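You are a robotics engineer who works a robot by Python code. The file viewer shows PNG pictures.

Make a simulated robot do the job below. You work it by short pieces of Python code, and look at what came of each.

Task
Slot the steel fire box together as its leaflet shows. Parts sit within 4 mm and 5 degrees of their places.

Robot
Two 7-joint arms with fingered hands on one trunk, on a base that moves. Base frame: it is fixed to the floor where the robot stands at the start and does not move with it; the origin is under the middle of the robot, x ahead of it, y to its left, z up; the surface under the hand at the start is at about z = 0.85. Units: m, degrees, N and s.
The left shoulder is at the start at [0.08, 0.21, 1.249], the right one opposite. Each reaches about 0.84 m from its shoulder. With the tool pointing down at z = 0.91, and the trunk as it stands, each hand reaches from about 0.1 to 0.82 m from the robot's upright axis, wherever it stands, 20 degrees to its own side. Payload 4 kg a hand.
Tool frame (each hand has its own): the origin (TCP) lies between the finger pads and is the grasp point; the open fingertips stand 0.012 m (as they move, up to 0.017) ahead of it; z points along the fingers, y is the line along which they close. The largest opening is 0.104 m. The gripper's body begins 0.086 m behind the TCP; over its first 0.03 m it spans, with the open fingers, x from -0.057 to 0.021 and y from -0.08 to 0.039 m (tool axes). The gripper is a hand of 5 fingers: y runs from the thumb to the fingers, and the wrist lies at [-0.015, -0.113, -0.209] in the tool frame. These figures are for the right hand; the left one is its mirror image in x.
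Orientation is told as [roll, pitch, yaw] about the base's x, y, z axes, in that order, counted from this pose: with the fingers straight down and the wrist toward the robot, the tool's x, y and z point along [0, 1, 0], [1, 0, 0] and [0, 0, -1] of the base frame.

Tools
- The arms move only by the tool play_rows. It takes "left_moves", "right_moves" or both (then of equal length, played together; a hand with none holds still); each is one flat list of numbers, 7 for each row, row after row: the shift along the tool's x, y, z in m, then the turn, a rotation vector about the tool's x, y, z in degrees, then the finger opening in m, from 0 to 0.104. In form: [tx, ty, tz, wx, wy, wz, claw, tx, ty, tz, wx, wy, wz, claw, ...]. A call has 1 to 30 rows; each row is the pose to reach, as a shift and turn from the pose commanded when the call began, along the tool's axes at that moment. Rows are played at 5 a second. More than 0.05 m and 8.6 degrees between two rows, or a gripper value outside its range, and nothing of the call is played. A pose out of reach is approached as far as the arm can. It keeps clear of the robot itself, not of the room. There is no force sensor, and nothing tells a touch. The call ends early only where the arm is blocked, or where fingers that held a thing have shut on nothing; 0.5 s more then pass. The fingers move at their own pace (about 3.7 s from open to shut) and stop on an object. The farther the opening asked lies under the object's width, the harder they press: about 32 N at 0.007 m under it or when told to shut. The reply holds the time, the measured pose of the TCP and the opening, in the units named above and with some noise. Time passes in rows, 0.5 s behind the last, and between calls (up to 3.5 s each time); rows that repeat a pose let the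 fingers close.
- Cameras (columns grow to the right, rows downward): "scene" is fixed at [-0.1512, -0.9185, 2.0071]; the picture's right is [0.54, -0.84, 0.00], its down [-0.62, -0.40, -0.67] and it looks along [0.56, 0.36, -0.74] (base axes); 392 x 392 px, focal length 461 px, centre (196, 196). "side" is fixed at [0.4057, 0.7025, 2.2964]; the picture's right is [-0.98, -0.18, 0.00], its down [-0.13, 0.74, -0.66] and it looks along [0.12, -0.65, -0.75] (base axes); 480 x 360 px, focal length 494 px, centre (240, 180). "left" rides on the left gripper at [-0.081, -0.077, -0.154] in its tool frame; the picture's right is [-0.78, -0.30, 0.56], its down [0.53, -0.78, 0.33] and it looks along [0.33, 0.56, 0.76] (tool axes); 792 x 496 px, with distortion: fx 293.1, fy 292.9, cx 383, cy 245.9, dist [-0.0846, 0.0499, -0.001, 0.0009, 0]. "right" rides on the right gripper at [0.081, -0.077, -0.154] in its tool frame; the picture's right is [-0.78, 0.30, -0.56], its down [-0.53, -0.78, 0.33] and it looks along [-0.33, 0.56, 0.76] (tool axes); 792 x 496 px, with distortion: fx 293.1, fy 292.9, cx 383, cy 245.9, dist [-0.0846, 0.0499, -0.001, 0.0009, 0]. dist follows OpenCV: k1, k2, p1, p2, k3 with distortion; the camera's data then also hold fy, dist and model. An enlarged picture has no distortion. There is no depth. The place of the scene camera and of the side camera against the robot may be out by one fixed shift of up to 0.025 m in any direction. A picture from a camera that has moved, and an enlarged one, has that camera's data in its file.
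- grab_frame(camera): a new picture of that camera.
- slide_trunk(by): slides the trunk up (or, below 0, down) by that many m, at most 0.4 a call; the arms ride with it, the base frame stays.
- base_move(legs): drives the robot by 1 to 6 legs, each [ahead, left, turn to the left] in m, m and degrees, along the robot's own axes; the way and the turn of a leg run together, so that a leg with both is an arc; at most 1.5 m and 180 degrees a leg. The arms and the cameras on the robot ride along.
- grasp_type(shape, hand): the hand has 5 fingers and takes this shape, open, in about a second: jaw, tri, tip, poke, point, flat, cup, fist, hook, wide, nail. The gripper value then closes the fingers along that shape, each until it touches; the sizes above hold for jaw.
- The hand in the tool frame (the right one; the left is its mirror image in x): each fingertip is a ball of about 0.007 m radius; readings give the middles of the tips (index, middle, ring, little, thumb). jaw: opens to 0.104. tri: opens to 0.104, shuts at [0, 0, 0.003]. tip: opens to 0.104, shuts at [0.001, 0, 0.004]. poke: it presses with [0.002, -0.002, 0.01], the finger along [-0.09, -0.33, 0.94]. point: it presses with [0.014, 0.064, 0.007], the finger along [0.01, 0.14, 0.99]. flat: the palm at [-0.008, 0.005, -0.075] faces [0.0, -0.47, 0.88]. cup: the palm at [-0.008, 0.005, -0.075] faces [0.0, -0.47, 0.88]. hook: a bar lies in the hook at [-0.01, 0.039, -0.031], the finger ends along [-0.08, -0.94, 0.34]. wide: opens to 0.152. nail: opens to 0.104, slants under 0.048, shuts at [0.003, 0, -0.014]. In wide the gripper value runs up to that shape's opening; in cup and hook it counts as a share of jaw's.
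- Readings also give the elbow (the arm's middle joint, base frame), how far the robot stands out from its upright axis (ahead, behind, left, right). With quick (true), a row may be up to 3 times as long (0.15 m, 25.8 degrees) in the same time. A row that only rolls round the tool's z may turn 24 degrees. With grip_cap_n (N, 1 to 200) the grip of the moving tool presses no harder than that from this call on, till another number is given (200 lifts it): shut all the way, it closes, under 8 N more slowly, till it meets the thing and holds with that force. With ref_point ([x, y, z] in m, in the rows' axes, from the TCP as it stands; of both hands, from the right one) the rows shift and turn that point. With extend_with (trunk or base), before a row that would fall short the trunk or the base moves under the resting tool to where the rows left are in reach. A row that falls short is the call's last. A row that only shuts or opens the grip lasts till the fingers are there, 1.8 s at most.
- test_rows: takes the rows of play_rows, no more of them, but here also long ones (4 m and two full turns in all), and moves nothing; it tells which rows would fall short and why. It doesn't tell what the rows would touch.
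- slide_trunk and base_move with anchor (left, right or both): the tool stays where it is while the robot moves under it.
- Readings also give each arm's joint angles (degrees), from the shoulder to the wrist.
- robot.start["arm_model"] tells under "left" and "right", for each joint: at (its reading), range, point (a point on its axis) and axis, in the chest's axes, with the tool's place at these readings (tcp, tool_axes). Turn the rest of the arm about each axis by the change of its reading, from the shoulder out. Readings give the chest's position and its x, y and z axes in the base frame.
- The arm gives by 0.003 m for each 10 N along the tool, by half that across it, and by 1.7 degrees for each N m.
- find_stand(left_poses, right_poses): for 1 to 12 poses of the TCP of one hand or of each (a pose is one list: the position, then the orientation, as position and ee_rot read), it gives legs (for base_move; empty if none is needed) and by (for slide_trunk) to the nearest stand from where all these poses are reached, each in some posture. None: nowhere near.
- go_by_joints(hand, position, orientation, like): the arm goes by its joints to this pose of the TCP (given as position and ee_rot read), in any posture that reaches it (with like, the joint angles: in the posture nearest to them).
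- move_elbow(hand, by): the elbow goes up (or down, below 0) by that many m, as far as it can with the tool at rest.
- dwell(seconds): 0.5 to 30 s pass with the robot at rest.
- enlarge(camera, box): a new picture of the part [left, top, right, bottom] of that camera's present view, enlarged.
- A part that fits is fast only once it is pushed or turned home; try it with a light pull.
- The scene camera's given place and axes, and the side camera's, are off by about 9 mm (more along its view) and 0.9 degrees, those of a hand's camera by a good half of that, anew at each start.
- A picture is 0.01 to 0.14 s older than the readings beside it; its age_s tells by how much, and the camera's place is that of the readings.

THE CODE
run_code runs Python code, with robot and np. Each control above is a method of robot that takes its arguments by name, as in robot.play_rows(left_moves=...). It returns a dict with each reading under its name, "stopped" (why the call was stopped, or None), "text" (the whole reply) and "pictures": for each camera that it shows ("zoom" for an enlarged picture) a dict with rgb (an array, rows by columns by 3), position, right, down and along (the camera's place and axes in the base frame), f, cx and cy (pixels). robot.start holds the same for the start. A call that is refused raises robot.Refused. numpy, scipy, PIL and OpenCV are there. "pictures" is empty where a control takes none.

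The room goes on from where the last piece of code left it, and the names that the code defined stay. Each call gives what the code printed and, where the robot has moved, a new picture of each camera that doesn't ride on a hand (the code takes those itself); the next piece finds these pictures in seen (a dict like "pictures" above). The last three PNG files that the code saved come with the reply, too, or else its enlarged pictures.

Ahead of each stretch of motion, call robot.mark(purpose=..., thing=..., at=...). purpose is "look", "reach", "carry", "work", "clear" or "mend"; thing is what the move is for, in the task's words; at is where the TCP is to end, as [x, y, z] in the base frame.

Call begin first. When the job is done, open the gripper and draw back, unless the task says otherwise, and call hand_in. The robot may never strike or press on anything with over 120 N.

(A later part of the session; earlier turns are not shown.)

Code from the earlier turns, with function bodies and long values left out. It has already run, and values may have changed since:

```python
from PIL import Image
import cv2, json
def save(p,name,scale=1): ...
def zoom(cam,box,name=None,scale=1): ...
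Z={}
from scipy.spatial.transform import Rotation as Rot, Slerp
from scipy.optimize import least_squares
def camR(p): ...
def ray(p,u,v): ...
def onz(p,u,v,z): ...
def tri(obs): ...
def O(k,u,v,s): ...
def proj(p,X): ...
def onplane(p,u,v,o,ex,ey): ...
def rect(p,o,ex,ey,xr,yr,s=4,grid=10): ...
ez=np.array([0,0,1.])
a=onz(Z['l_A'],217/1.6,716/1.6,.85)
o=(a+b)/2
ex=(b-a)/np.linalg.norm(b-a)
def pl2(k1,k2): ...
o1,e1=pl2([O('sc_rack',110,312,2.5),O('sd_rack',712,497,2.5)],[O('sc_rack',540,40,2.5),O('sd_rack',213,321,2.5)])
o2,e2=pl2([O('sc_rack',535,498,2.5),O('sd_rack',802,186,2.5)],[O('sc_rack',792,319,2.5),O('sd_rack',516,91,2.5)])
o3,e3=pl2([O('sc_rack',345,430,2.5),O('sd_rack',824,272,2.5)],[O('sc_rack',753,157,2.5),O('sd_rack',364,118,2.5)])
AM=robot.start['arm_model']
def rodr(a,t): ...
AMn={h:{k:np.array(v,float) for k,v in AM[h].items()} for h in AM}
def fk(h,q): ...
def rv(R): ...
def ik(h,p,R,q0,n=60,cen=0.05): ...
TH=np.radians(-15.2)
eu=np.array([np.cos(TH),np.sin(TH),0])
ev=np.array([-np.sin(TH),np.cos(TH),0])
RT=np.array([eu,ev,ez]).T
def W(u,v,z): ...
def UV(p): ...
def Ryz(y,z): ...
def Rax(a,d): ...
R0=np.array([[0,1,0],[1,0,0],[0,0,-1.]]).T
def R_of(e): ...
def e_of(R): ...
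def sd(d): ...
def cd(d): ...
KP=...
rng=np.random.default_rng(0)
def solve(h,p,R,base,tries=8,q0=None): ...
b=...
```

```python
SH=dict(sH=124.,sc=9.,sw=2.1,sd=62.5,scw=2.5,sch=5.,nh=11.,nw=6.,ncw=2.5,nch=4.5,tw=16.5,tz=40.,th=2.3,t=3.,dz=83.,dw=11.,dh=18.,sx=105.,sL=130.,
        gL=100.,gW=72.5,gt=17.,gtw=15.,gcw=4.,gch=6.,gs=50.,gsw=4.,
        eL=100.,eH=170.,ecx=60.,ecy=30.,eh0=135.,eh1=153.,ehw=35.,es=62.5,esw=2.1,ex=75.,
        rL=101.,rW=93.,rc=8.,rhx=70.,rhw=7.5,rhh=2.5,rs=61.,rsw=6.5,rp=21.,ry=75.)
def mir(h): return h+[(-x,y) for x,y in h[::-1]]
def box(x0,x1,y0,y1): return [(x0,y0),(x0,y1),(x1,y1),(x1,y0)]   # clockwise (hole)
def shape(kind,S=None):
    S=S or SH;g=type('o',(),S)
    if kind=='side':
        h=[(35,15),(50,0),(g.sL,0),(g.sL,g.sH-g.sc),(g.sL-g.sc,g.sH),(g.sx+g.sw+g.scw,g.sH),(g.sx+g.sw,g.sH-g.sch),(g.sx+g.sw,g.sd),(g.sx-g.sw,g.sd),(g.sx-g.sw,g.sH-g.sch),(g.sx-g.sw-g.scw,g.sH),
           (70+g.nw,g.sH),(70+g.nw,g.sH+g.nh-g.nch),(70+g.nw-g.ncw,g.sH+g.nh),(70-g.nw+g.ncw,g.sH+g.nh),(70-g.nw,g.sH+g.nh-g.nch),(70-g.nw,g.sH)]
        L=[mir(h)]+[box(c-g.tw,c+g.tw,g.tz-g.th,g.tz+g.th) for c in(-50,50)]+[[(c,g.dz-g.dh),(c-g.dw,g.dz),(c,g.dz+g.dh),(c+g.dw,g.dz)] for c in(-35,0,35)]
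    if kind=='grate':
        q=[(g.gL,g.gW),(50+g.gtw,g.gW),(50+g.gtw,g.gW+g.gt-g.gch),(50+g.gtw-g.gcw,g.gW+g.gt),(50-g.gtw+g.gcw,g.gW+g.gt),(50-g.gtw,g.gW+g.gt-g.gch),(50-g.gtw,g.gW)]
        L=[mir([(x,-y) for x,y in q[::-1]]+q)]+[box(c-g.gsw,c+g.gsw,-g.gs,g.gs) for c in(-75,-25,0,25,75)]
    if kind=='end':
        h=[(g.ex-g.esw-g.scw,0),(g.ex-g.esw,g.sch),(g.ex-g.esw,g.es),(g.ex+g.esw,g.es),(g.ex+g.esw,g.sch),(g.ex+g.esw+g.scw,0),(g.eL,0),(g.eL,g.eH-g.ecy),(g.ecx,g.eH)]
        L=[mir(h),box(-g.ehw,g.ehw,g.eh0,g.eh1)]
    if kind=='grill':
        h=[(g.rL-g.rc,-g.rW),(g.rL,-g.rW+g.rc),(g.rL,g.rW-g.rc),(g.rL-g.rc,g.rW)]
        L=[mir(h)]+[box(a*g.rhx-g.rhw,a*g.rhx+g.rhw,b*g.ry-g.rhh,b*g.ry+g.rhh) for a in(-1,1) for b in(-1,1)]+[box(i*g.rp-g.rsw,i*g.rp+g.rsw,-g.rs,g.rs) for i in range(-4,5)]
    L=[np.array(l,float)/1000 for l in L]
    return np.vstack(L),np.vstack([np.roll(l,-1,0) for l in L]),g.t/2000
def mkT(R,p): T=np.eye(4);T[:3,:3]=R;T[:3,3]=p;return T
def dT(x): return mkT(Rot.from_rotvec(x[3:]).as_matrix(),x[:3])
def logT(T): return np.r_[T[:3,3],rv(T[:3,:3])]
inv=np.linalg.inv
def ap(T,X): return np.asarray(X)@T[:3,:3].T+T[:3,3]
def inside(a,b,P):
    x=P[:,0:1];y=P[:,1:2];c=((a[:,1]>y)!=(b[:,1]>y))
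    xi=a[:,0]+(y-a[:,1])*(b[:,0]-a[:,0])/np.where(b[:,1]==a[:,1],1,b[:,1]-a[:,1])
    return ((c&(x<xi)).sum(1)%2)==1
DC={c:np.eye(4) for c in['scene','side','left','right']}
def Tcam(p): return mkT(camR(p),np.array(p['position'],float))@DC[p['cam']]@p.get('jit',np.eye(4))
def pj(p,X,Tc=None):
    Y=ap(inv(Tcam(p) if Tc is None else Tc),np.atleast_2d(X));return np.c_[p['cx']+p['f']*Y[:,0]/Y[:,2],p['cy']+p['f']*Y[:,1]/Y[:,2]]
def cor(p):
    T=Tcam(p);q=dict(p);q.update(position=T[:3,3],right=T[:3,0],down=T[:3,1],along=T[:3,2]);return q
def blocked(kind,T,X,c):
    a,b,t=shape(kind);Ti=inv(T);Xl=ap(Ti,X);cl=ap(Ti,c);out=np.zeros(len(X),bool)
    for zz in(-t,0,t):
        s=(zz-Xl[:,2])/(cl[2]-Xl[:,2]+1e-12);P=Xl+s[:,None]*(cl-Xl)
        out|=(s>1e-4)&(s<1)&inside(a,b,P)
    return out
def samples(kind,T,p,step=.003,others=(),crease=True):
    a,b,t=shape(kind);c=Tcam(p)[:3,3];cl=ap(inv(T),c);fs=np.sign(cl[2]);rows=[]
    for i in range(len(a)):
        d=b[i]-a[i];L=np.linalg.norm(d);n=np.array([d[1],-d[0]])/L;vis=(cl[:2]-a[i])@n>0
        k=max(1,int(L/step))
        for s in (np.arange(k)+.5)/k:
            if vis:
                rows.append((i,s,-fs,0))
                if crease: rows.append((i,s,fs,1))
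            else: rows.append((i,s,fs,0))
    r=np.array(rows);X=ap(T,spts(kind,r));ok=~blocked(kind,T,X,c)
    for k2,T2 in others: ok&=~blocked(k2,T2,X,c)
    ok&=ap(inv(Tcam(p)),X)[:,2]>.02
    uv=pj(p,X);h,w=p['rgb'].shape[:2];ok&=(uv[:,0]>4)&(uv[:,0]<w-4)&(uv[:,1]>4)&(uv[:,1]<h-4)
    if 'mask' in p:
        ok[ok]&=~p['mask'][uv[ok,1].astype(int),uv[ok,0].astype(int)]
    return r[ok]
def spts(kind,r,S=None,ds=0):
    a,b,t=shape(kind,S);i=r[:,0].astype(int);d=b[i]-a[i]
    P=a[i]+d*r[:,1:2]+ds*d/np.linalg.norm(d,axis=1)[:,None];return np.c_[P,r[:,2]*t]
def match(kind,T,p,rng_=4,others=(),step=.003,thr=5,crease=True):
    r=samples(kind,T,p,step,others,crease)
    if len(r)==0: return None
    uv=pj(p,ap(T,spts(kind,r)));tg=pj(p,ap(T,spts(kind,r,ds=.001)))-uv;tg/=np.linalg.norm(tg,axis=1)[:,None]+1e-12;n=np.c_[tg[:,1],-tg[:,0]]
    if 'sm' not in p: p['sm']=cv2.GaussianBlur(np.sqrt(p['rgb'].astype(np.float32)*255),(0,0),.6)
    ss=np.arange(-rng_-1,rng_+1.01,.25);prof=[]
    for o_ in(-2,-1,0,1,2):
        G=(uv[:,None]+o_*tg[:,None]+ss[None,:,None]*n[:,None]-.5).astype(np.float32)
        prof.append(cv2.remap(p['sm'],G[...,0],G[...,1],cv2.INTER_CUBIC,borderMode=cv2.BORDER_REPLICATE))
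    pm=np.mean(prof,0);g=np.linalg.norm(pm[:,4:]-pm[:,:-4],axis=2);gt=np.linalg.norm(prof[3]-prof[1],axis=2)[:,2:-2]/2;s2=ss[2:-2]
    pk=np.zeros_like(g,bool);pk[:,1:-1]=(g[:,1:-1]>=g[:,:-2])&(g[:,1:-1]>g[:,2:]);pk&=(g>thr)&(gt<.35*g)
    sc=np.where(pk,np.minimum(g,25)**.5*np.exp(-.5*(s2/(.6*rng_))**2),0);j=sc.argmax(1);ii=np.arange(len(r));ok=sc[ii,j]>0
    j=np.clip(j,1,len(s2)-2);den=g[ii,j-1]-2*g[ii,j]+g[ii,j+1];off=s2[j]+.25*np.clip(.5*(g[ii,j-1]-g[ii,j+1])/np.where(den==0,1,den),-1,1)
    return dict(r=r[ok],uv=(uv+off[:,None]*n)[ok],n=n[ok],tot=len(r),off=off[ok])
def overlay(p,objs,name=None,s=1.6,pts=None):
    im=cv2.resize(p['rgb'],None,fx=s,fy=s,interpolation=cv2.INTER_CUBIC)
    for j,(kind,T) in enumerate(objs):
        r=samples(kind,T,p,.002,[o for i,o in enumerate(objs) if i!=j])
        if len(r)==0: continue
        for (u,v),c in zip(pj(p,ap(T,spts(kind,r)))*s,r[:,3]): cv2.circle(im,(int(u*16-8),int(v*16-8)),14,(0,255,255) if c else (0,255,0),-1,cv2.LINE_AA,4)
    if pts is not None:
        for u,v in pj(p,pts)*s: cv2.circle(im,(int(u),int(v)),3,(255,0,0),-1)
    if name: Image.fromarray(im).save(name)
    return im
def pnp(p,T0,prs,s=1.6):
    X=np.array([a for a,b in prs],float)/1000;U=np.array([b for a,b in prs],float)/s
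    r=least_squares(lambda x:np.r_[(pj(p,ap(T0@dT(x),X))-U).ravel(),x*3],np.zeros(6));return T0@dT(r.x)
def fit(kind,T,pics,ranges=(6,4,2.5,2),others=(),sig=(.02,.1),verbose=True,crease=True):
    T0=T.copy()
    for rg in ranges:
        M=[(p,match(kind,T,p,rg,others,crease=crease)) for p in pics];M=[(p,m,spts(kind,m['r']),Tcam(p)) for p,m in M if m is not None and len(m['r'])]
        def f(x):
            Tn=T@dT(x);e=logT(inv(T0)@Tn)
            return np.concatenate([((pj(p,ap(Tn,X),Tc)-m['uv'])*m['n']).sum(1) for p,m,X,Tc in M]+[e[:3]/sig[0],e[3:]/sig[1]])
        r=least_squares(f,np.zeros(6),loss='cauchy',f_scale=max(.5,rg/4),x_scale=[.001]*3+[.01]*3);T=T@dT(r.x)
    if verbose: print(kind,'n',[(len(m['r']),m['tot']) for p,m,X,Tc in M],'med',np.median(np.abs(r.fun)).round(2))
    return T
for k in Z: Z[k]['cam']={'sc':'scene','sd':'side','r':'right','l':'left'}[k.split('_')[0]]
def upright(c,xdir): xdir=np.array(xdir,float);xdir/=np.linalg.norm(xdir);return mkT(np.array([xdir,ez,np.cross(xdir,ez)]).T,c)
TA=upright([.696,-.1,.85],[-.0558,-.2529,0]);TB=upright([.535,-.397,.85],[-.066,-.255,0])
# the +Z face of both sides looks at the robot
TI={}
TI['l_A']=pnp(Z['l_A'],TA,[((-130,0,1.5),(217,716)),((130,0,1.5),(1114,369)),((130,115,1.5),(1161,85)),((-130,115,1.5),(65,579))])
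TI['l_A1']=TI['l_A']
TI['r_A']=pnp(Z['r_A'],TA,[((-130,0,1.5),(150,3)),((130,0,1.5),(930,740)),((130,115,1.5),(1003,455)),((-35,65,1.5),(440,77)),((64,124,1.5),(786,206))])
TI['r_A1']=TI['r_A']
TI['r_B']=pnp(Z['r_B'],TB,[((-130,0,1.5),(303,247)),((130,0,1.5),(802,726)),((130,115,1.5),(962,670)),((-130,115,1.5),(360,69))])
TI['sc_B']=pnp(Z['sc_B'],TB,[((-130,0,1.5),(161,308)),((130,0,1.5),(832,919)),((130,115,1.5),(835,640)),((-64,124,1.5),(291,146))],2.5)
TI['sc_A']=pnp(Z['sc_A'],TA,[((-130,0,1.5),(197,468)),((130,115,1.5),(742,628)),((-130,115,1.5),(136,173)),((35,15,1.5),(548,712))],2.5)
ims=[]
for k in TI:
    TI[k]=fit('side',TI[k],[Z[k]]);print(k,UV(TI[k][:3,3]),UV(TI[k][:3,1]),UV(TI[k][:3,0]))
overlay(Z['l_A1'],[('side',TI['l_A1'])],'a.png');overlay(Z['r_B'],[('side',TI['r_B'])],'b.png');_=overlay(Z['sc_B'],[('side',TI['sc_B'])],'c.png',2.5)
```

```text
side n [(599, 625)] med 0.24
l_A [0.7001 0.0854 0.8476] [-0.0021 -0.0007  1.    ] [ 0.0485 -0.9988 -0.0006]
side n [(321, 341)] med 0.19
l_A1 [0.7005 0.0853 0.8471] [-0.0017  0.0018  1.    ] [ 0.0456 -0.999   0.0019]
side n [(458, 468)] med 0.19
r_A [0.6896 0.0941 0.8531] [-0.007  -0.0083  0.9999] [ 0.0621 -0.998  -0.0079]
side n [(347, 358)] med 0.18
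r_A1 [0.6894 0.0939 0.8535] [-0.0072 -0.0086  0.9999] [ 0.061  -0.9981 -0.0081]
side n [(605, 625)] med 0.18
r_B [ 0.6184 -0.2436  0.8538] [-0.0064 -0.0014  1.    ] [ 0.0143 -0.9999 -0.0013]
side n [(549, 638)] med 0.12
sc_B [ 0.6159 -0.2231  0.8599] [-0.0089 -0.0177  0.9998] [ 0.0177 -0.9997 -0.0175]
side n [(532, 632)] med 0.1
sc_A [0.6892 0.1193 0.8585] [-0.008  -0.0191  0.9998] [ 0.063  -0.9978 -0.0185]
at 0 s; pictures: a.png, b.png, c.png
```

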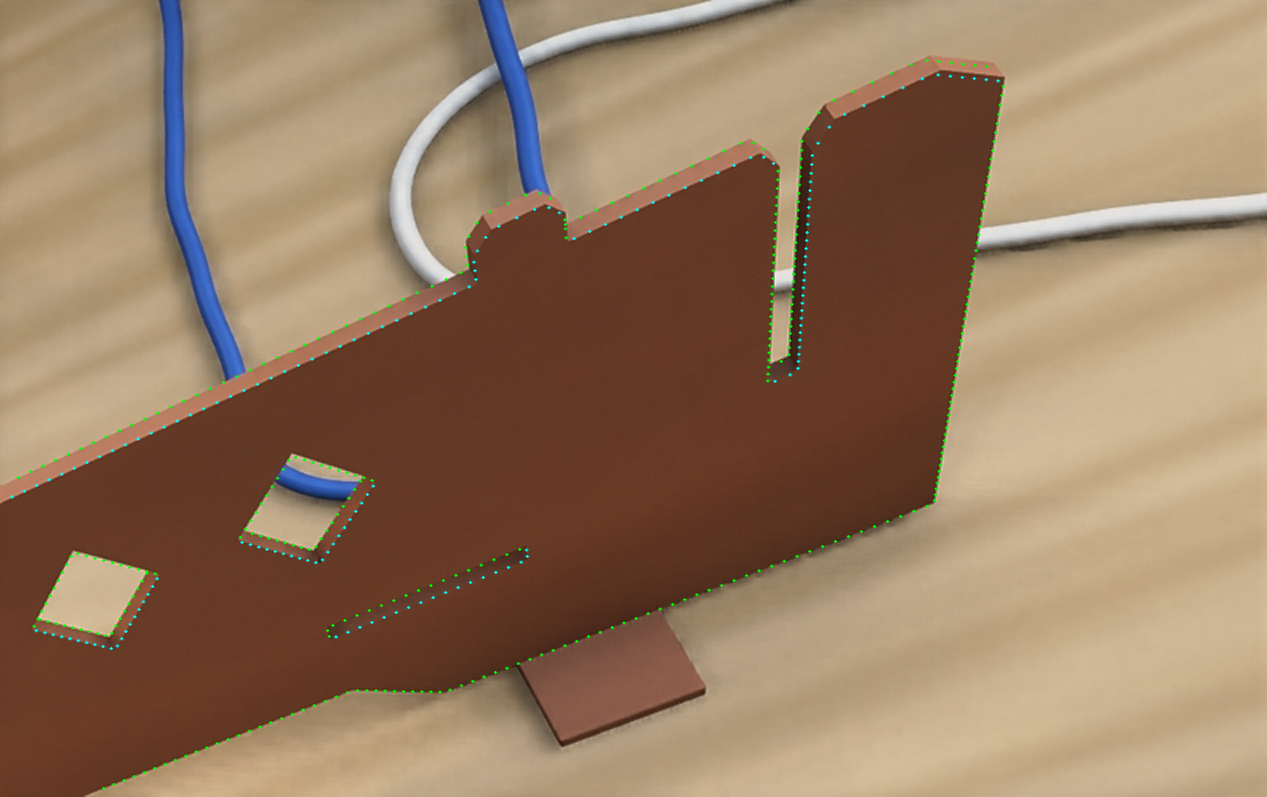

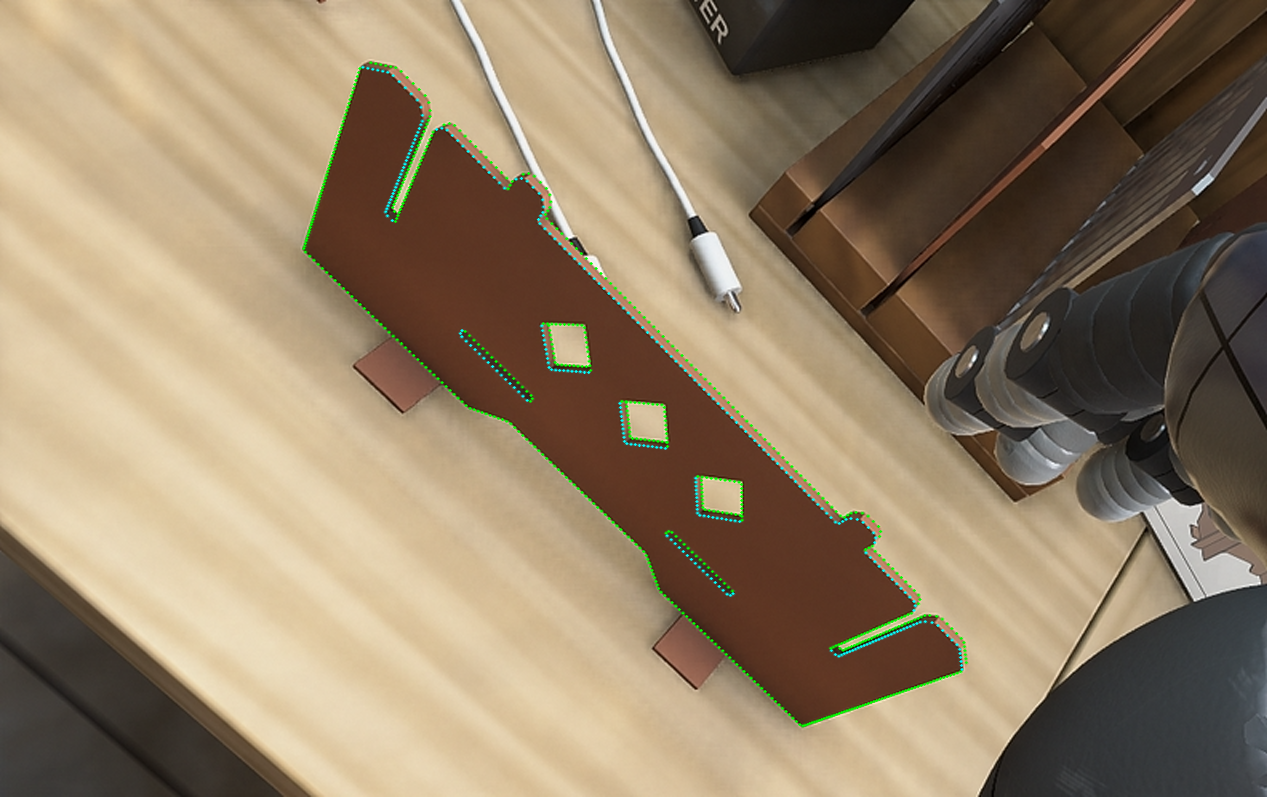

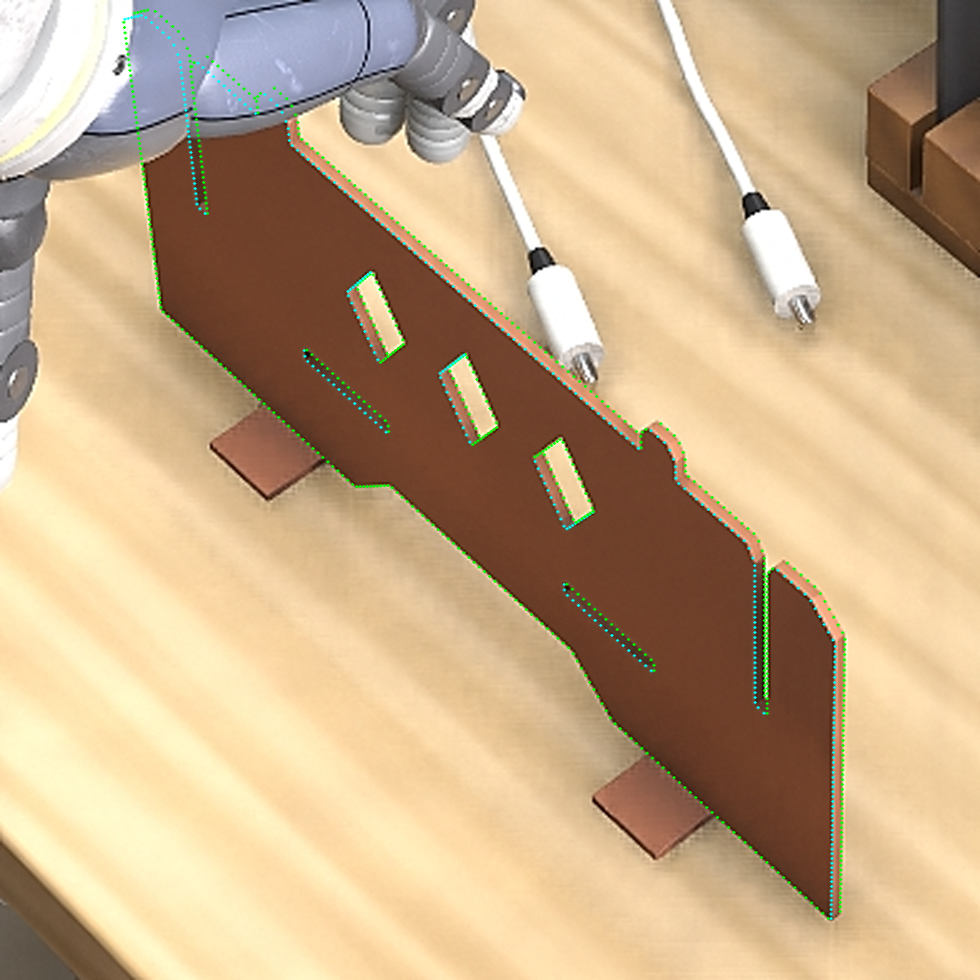

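```python
ST=dict(robot.start)
def Ttool(h,st=None):
    st=st or ST;return mkT(R_of(st[h+'_ee_rot']),np.array(st[h+'_position'],float))
def zoom(cam,box,name=None,scale=1):
    r=robot.enlarge(camera=cam,box=[float(b) for b in box]);p=r['pictures']['zoom'];p['cam']=cam;p['st']={k:v for k,v in r.items() if k not in('pictures','text')}
    if name: save(p,name,scale)
    return p
Z['r_f']=zoom('right',[300,190,470,440]);Z['l_f']=zoom('left',[290,190,460,430])
print(Z['r_f']['st'])
def tipcirc(p,h,st=None,s=2.5):
    st=st or ST;im=cv2.resize(p['rgb'],None,fx=s,fy=s,interpolation=cv2.INTER_CUBIC);c=Tcam(p)[:3,3]
    for X in ap(Ttool(h,st),np.array(st[h+'_fingertips'])):
        d=(X-c)/np.linalg.norm(X-c);a=np.cross(d,[.3,.5,.2]);a/=np.linalg.norm(a);b=np.cross(d,a);t=np.linspace(0,6.28,40)[:,None]
        for u,v in pj(p,np.vstack([X+.007*(a*np.cos(t)+b*np.sin(t)),X]))*s: cv2.circle(im,(int(u),int(v)),1,(255,0,0),-1)
    return im
Image.fromarray(tipcirc(Z['r_f'],'right')[:,500:1500]).save('a.png');Image.fromarray(tipcirc(Z['l_f'],'left')[:,500:1500]).save('b.png')
for k,h in(('r_f','right'),('l_f','left')): print(pj(Z[k],ap(Ttool(h),np.array(ST[h+'_fingertips'])))*2.5-[500,0], Z[k]['f'])
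```

```text
{'stopped': None, '1.93 times; it has an f, cx and cy of its own': ''}
[[ 555.1417  187.4638]
 [ 629.8609  240.6693]
 [ 719.4033  294.2362]
 [ 871.9816  316.4539]
 [ 315.5187 1000.6203]] 566.9
[[ 463.1283  195.3931]
 [ 385.7988  253.4809]
 [ 287.0206  299.4283]
 [ 123.4845  325.8114]
 [ 711.7901 1047.3063]] 590.8
at 0 s; pictures: a.png, b.png
```

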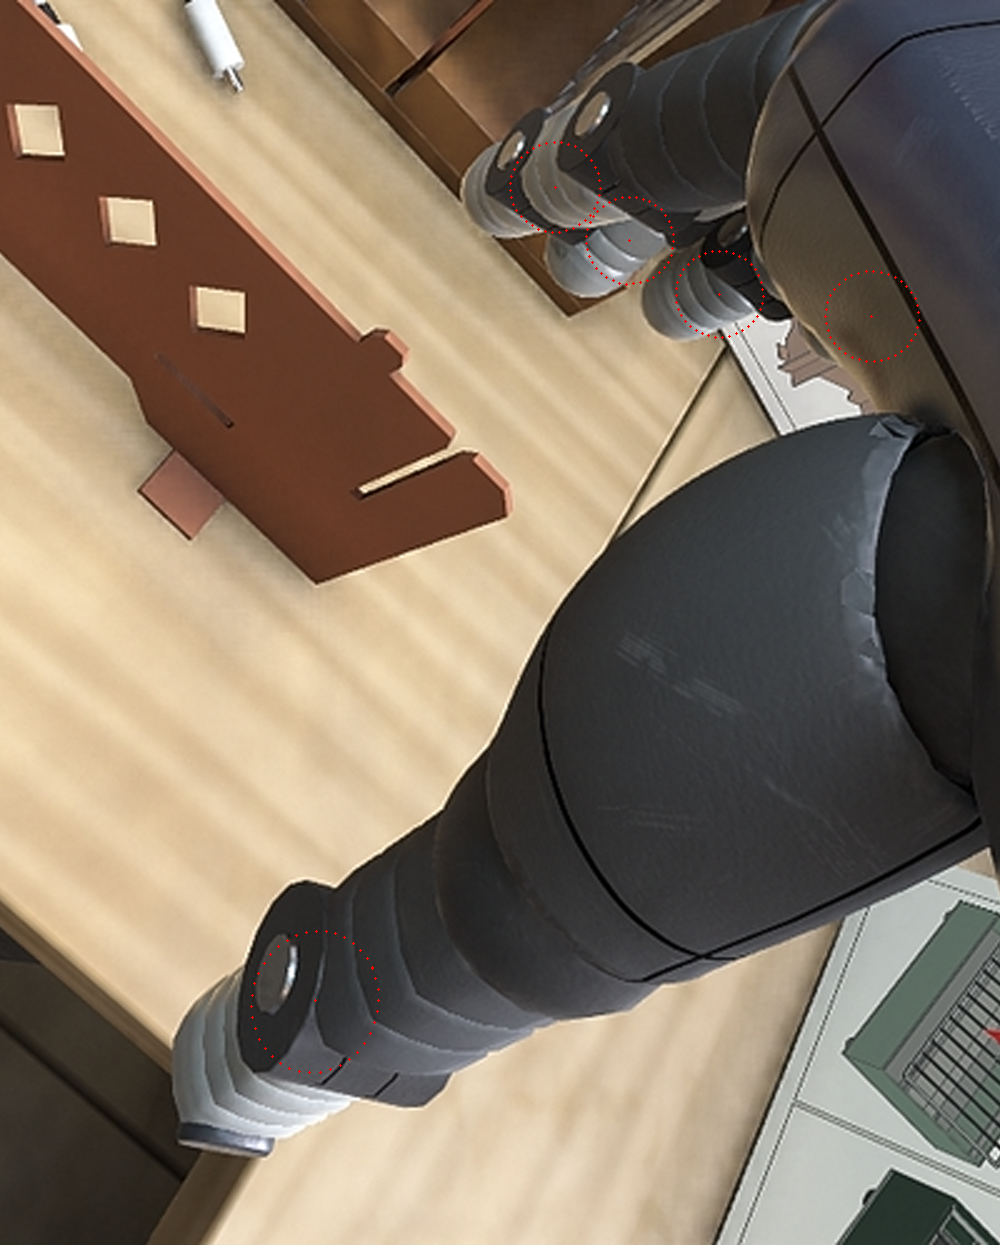

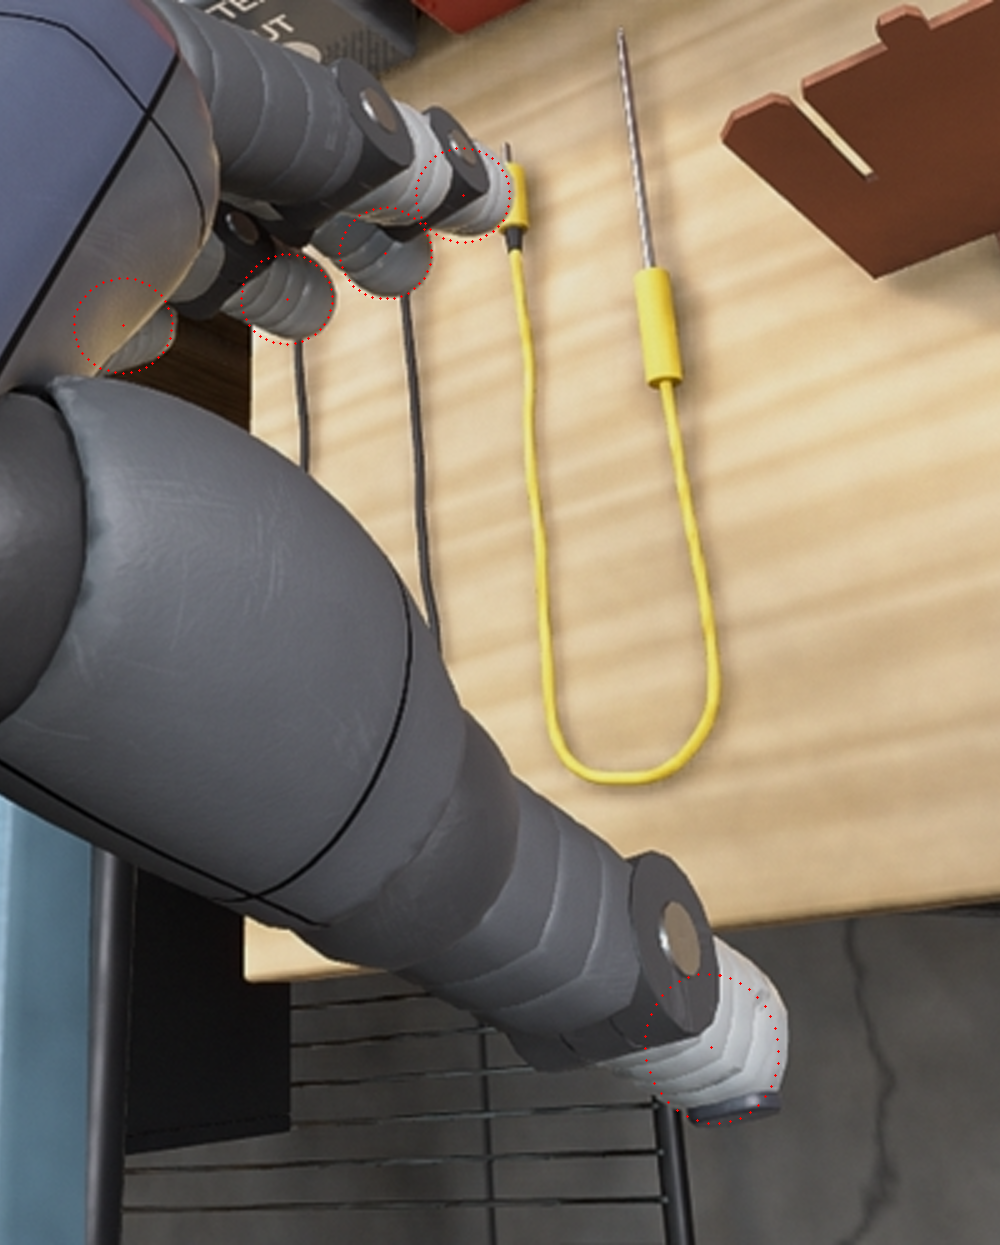

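```python
TIPR=np.array([[0.0057,0.0583,0.003],[-0.0108,0.059,0.004],[-0.028,0.0595,0],[-0.043,0.057,-0.019],[0,-0.0592,0.002]]);TIPL=TIPR*[-1,1,1]
PT=[]
for k,h,tp,pts in(('r_f','right',TIPR,{0:(506,191),1:(588,254),2:(684,297),4:(238,1063)}),('l_f','left',TIPL,{0:(468,190),1:(387,251),2:(290,295),4:(724,1030)})):
    for i,(u,v) in pts.items(): PT.append((Z[k],ap(Ttool(h),tp[i]),np.array([u+500,v])/2.5,.6 if i<4 else .25))
OB={'A':['side',TI['r_A'].copy()],'B':['side',TI['r_B'].copy()]};UP={'A','B'};ZT=[.85]
TI['sdA']=fit('side',pnp(Z['sd_AB'],TI['r_A'],[((-130,0,1.5),(262,853)),((130,0,1.5),(454,492)),((130,115,1.5),(447,385)),((-130,115,1.5),(244,760))],2.5),[Z['sd_AB']],ranges=(2,1.5),sig=(.002,.005))
TI['sdB']=fit('side',pnp(Z['sd_AB'],TI['r_B'],[((-130,0,1.5),(626,443)),((130,0,1.5),(785,152)),((130,115,1.5),(791,44)),((-130,115,1.5),(627,337))],2.5),[Z['sd_AB']],ranges=(2,1.5),sig=(.002,.005))
EO=[[Z[k],n,match('side',TI[t],Z[k],2)] for k,n,t in[('l_A','A','l_A'),('l_A1','A','l_A1'),('r_A','A','r_A'),('r_A1','A','r_A1'),('r_B','B','r_B'),('sc_A','A','sc_A'),('sc_B','B','sc_B'),('sd_AB','A','sdA'),('sd_AB','B','sdB')]]
def BA(EO,PT,shp=(),cams=('scene','side','left','right'),objs=None,jit=(),w=.35):
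    objs=list(objs if objs is not None else {n for _,n,_ in EO});cams=list(cams);shp=list(shp);jit=list(jit)
    nc,no,nj=len(cams),len(objs),len(jit)
    pics={id(p):p for p in [e[0] for e in EO]+[e[0] for e in PT]};base={i:mkT(camR(p),np.array(p['position'],float)) for i,p in pics.items()}
    def un(x):
        D=dict(DC);D.update({c:DC[c]@dT(x[6*i:6*i+6]) for i,c in enumerate(cams)});k=6*nc
        T={n:OB[n][1] for n in OB};T.update({n:OB[n][1]@dT(x[k+6*i:k+6*i+6]) for i,n in enumerate(objs)});k+=6*no
        J={g:x[k+6*i:k+6*i+6] for i,g in enumerate(jit)};k+=6*nj
        S=dict(SH);S.update({s:SH[s]+x[k+i]*1000 for i,s in enumerate(shp)});return D,T,J,S,ZT[0]+x[-1]
    cache={}
    def rob(r,c=.5): return np.sign(r)*c*np.sqrt(np.log1p((r/c)**2))
    def f(x):
        D,T,J,S,zt=un(x);out=[];key=tuple(S[s] for s in shp)
        if key not in cache: cache[key]=[spts(OB[n][0],m['r'],S) for p,n,m in EO]
        for (p,n,m),X in zip(EO,cache[key]):
            Tc=base[id(p)]@D[p['cam']]
            if p.get('grp') in J: Tc=Tc@dT(J[p['grp']])
            out.append(w*rob(((pj(p,ap(T[n],X),Tc)-m['uv'])*m['n']).sum(1)))
        for p,X,uv,ww in PT: out.append(ww*(pj(p,X,base[id(p)]@D[p['cam']])[0]-uv))
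        for c in cams:
            e=logT(D[c]);out.append(np.r_[e[:3]/(.015 if c in('scene','side') else .004),e[3:]/np.radians(.6 if c in('scene','side') else .35)])
        for n in objs:
            if n in UP: out.append(np.r_[T[n][:2,1]/.0005,(T[n][2,3]-zt)/.0001])
        for g in J: out.append(np.r_[J[g][:3]/.0004,J[g][3:]/np.radians(.08)])
        out.append(x[6*nc:6*nc+6*no]/.05);out.append(x[6*(nc+no+nj):-1]/.004);out.append([(zt-.85)/.003])
        return np.concatenate(out)
    r=least_squares(f,np.zeros(6*(nc+no+nj)+len(shp)+1),x_scale=.001,max_nfev=40)
    D,T,J,S,zt=un(r.x);DC.update(D);SH.update(S);ZT[0]=zt
    for n in objs: OB[n][1]=T[n]
    print('cost',round(r.cost,1),'n',len(r.fun),'zt',round(zt,4),{s:round(SH[s],2) for s in shp})
    for c in cams: e=logT(DC[c]);print(' ',c,(e[:3]*1000).round(1),np.degrees(e[3:]).round(2))
    for g in J: print('  jit',g,(J[g][:3]*1000).round(1),np.degrees(J[g][3:]).round(2))
    for n in objs: show(n)
def show(n,T=None):
    T=OB[n][1] if T is None else T;print(' ',n,'uvz',(UV(T[:3,3])*1000).round(1),'X',UV(T[:3,0]),'Y',UV(T[:3,1]))
def rematch(EO,rg=2,scene=None):
    for e in EO: e[2]=match(OB[e[1]][0],OB[e[1]][1],e[0],rg,[tuple(OB[k]) for k in (scene or []) if k!=e[1]])
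# start the cameras from the single fits
for c,k,t in(('left','l_A','l_A'),('scene','sc_A','sc_A'),('side','sd_AB','sdA')):
    Tc=Tcam(Z[k]);DC[c]=inv(Tc)@TI['r_A']@inv(TI[t])@Tc
BA(EO,PT);rematch(EO)
BA(EO,PT,shp=['sH','sc','sw','sd','scw','sch','nh','nw','ncw','nch','tw','tz','th','t','dz','dw','dh','sL']);rematch(EO)
```

```text
side n [(519, 638)] med 0.13
side n [(512, 614)] med 0.17
cost 41.4 n 4533 zt 0.8495 {}
  scene [18.8 -7.2 -0.2] [-0.92  0.32  0.02]
  side [-10.5  -8.2  10.5] [-0.19  0.12 -0.31]
  left [-0.3 -0.4 -2.4] [-0.28 -0.09 -0.25]
  right [ 7.1 -2.7  9.2] [-0.39 -0.   -0.03]
  B uvz [ 627.6 -250.2  849.5] X [ 0.0131 -0.9999 -0.0001] Y [-0.     -0.0001  1.    ]
  A uvz [698.7  85.8 849.4] X [ 0.0548 -0.9985 -0.0001] Y [-0.0002 -0.0002  1.    ]
cost 25.1 n 4533 zt 0.8513 {'sH': np.float64(122.19), 'sc': np.float64(8.0), 'sw': np.float64(2.02), 'sd': np.float64(62.09), 'scw': np.float64(2.43), 'sch': np.float64(4.96), 'nh': np.float64(11.02), 'nw': np.float64(5.98), 'ncw': np.float64(2.25), 'nch': np.float64(4.36), 'tw': np.float64(16.47), 'tz': np.float64(39.52), 'th': np.float64(2.56), 't': np.float64(3.03), 'dz': np.float64(82.14), 'dw': np.float64(11.03), 'dh': np.float64(18.11), 'sL': np.float64(129.95)}
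  scene [18.4 -0.8  4.3] [-0.61  0.36 -0.05]
  side [-10.   -5.4  10.3] [-0.07  0.07 -0.17]
  left [-0.2  1.2 -1.6] [ 0.13 -0.13 -0.42]
  right [ 6.6 -1.6 10.1] [-0.11  0.17  0.1 ]
  B uvz [ 628.9 -250.1  851.4] X [ 0.0115 -0.9999 -0.    ] Y [-0. -0.  1.]
  A uvz [700.3  85.8 851.3] X [ 0.0542 -0.9985  0.    ] Y [-0.  0.  1.]
at 0 s; pictures: none, as the robot has not moved
```

```python
SH.update(sH=122.,sc=8.,sw=2.,sd=62.,scw=2.5,sch=5.,nh=11.,nw=6.,ncw=2.25,nch=4.4,tw=16.5,tz=39.5,th=2.5,t=3.,dz=82.,dw=11.,dh=18.,sL=130.)
def O(k,u,v,s): return (cor(Z[k]),u/s,v/s)
def pl3(k1,k2,dy):
    a=tri(k1);b=tri(k2);print(UV(a[0]),UV(b[0]),a[1],b[1]);e=b[0]-a[0];e[2]=0;return upright((a[0]+b[0])/2-ez*dy/1000,e)
OB['G']=['grate',pl3([O('sc_rack',110,312,2.5),O('sd_rack',712,497,2.5),O('r_rack',535,230,1.6)],[O('sc_rack',540,40,2.5),O('sd_rack',213,321,2.5)],SH['gW'])]
OB['E1']=['end',pl3([O('sc_rack',307,329,2.5),O('sd_rack',672,361,2.5)],[O('sc_rack',566,161,2.5),O('sd_rack',385,261,2.5),O('r_rack',771,185,1.6)],SH['eH'])]
OB['R']=['grill',pl3([O('sc_rack',345,430,2.5),O('sd_rack',824,272,2.5),O('r_rack',747,408,1.6)],[O('sc_rack',753,157,2.5),O('sd_rack',364,118,2.5),O('r_rack',886,221,1.6)],SH['rW'])]
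OB['E2']=['end',pl3([O('sc_rack',535,498,2.5),O('sd_rack',802,186,2.5)],[O('sc_rack',792,319,2.5),O('sd_rack',516,91,2.5),O('r_rack',906,354,1.6)],SH['eH'])]
RK=['G','E1','R','E2']
EO0=EO[:9];E2_=[[Z[k],n,None] for k in('sc_rack','sd_rack','r_rack') for n in RK]
shp2=['gL','gt','gtw','gcw','gch','gs','gsw','gW','eL','ecx','ecy','eh0','eh1','ehw','es','ex','rL','rW','rc','rhx','rhw','rs','rsw','rp','ry']
for rg in (3,2):
    rematch(E2_,rg,RK);BA(E2_,[],shp=shp2,cams=[])
sc=[tuple(OB[n]) for n in RK]
overlay(Z['sc_rack'],sc,'a.png',3);overlay(Z['sd_rack'],sc,'b.png',3);_=overlay(Z['r_rack'],sc,'c.png',1.6)
```

```text
[ 0.8042 -0.2254  1.0242] [ 1.0064 -0.2257  1.0227] [np.float64(0.1), np.float64(0.4), np.float64(0.5)] [np.float64(0.0), np.float64(0.0)]
[ 0.8453 -0.2749  1.027 ] [ 0.9646 -0.2758  1.0255] [np.float64(0.9), np.float64(0.9)] [np.float64(0.8), np.float64(0.6), np.float64(0.9)]
[ 0.8103 -0.3248  1.0414] [ 1.0001 -0.325   1.0401] [np.float64(0.7), np.float64(0.9), np.float64(1.2)] [np.float64(0.2), np.float64(0.4), np.float64(0.5)]
[ 0.845  -0.3749  1.0269] [ 0.9653 -0.3754  1.0253] [np.float64(0.2), np.float64(0.2)] [np.float64(0.2), np.float64(0.3), np.float64(0.4)]
cost 124.9 n 6719 zt 0.85 {'gL': np.float64(100.28), 'gt': np.float64(17.87), 'gtw': np.float64(15.02), 'gcw': np.float64(3.8), 'gch': np.float64(5.67), 'gs': np.float64(49.41), 'gsw': np.float64(3.96), 'gW': np.float64(71.87), 'eL': np.float64(100.34), 'ecx': np.float64(60.36), 'ecy': np.float64(29.56), 'eh0': np.float64(136.71), 'eh1': np.float64(156.48), 'ehw': np.float64(35.87), 'es': np.float64(62.38), 'ex': np.float64(74.32), 'rL': np.float64(100.7), 'rW': np.float64(92.07), 'rc': np.float64(6.35), 'rhx': np.float64(69.92), 'rhw': np.float64(7.49), 'rs': np.float64(60.46), 'rsw': np.float64(6.8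), 'rp': np.float64(20.98), 'ry': np.float64(73.95)}
  E1 uvz [ 904.5 -276.4  855.6] X [ 1.     -0.0074 -0.0043] Y [0.0043 0.0047 1.    ]
  E2 uvz [ 904.6 -377.4  855.6] X [ 1.     -0.0081 -0.0023] Y [0.0023 0.01   0.9999]
  G uvz [ 904.4 -225.9  951. ] X [ 0.9999  0.0011 -0.0121] Y [0.0121 0.0037 0.9999]
  R uvz [ 904.8 -325.3  948.6] X [ 1.     -0.0005 -0.0003] Y [0.0003 0.0008 1.    ]
cost 91.0 n 6508 zt 0.85 {'gL': np.float64(100.57), 'gt': np.float64(17.87), 'gtw': np.float64(15.03), 'gcw': np.float64(3.74), 'gch': np.float64(5.43), 'gs': np.float64(48.33), 'gsw': np.float64(3.92), 'gW': np.float64(71.53), 'eL': np.float64(100.43), 'ecx': np.float64(60.46), 'ecy': np.float64(29.42), 'eh0': np.float64(136.48), 'eh1': np.float64(157.03), 'ehw': np.float64(36.32), 'es': np.float64(62.52), 'ex': np.float64(74.06), 'rL': np.float64(100.69), 'rW': np.float64(91.86), 'rc': np.float64(5.64), 'rhx': np.float64(69.62), 'rhw': np.float64(6.98), 'rs': np.float64(60.53), 'rsw': np.float64(6.85), 'rp': np.float64(21.0), 'ry': np.float64(73.47)}
  E1 uvz [ 904.5 -276.6  855.5] X [ 1.     -0.0068 -0.0047] Y [0.0047 0.0054 1.    ]
  E2 uvz [ 904.2 -378.1  855.5] X [ 0.9999 -0.0088 -0.0051] Y [0.0053 0.0139 0.9999]
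  G uvz [ 904.4 -226.1  951.3] X [ 0.9999  0.0012 -0.0117] Y [0.0117 0.0059 0.9999]
  R uvz [ 904.6 -325.5  948.8] X [ 1.     -0.0009 -0.0018] Y [0.0018 0.0027 1.    ]
at 0 s; pictures: a.png, b.png, c.png
```

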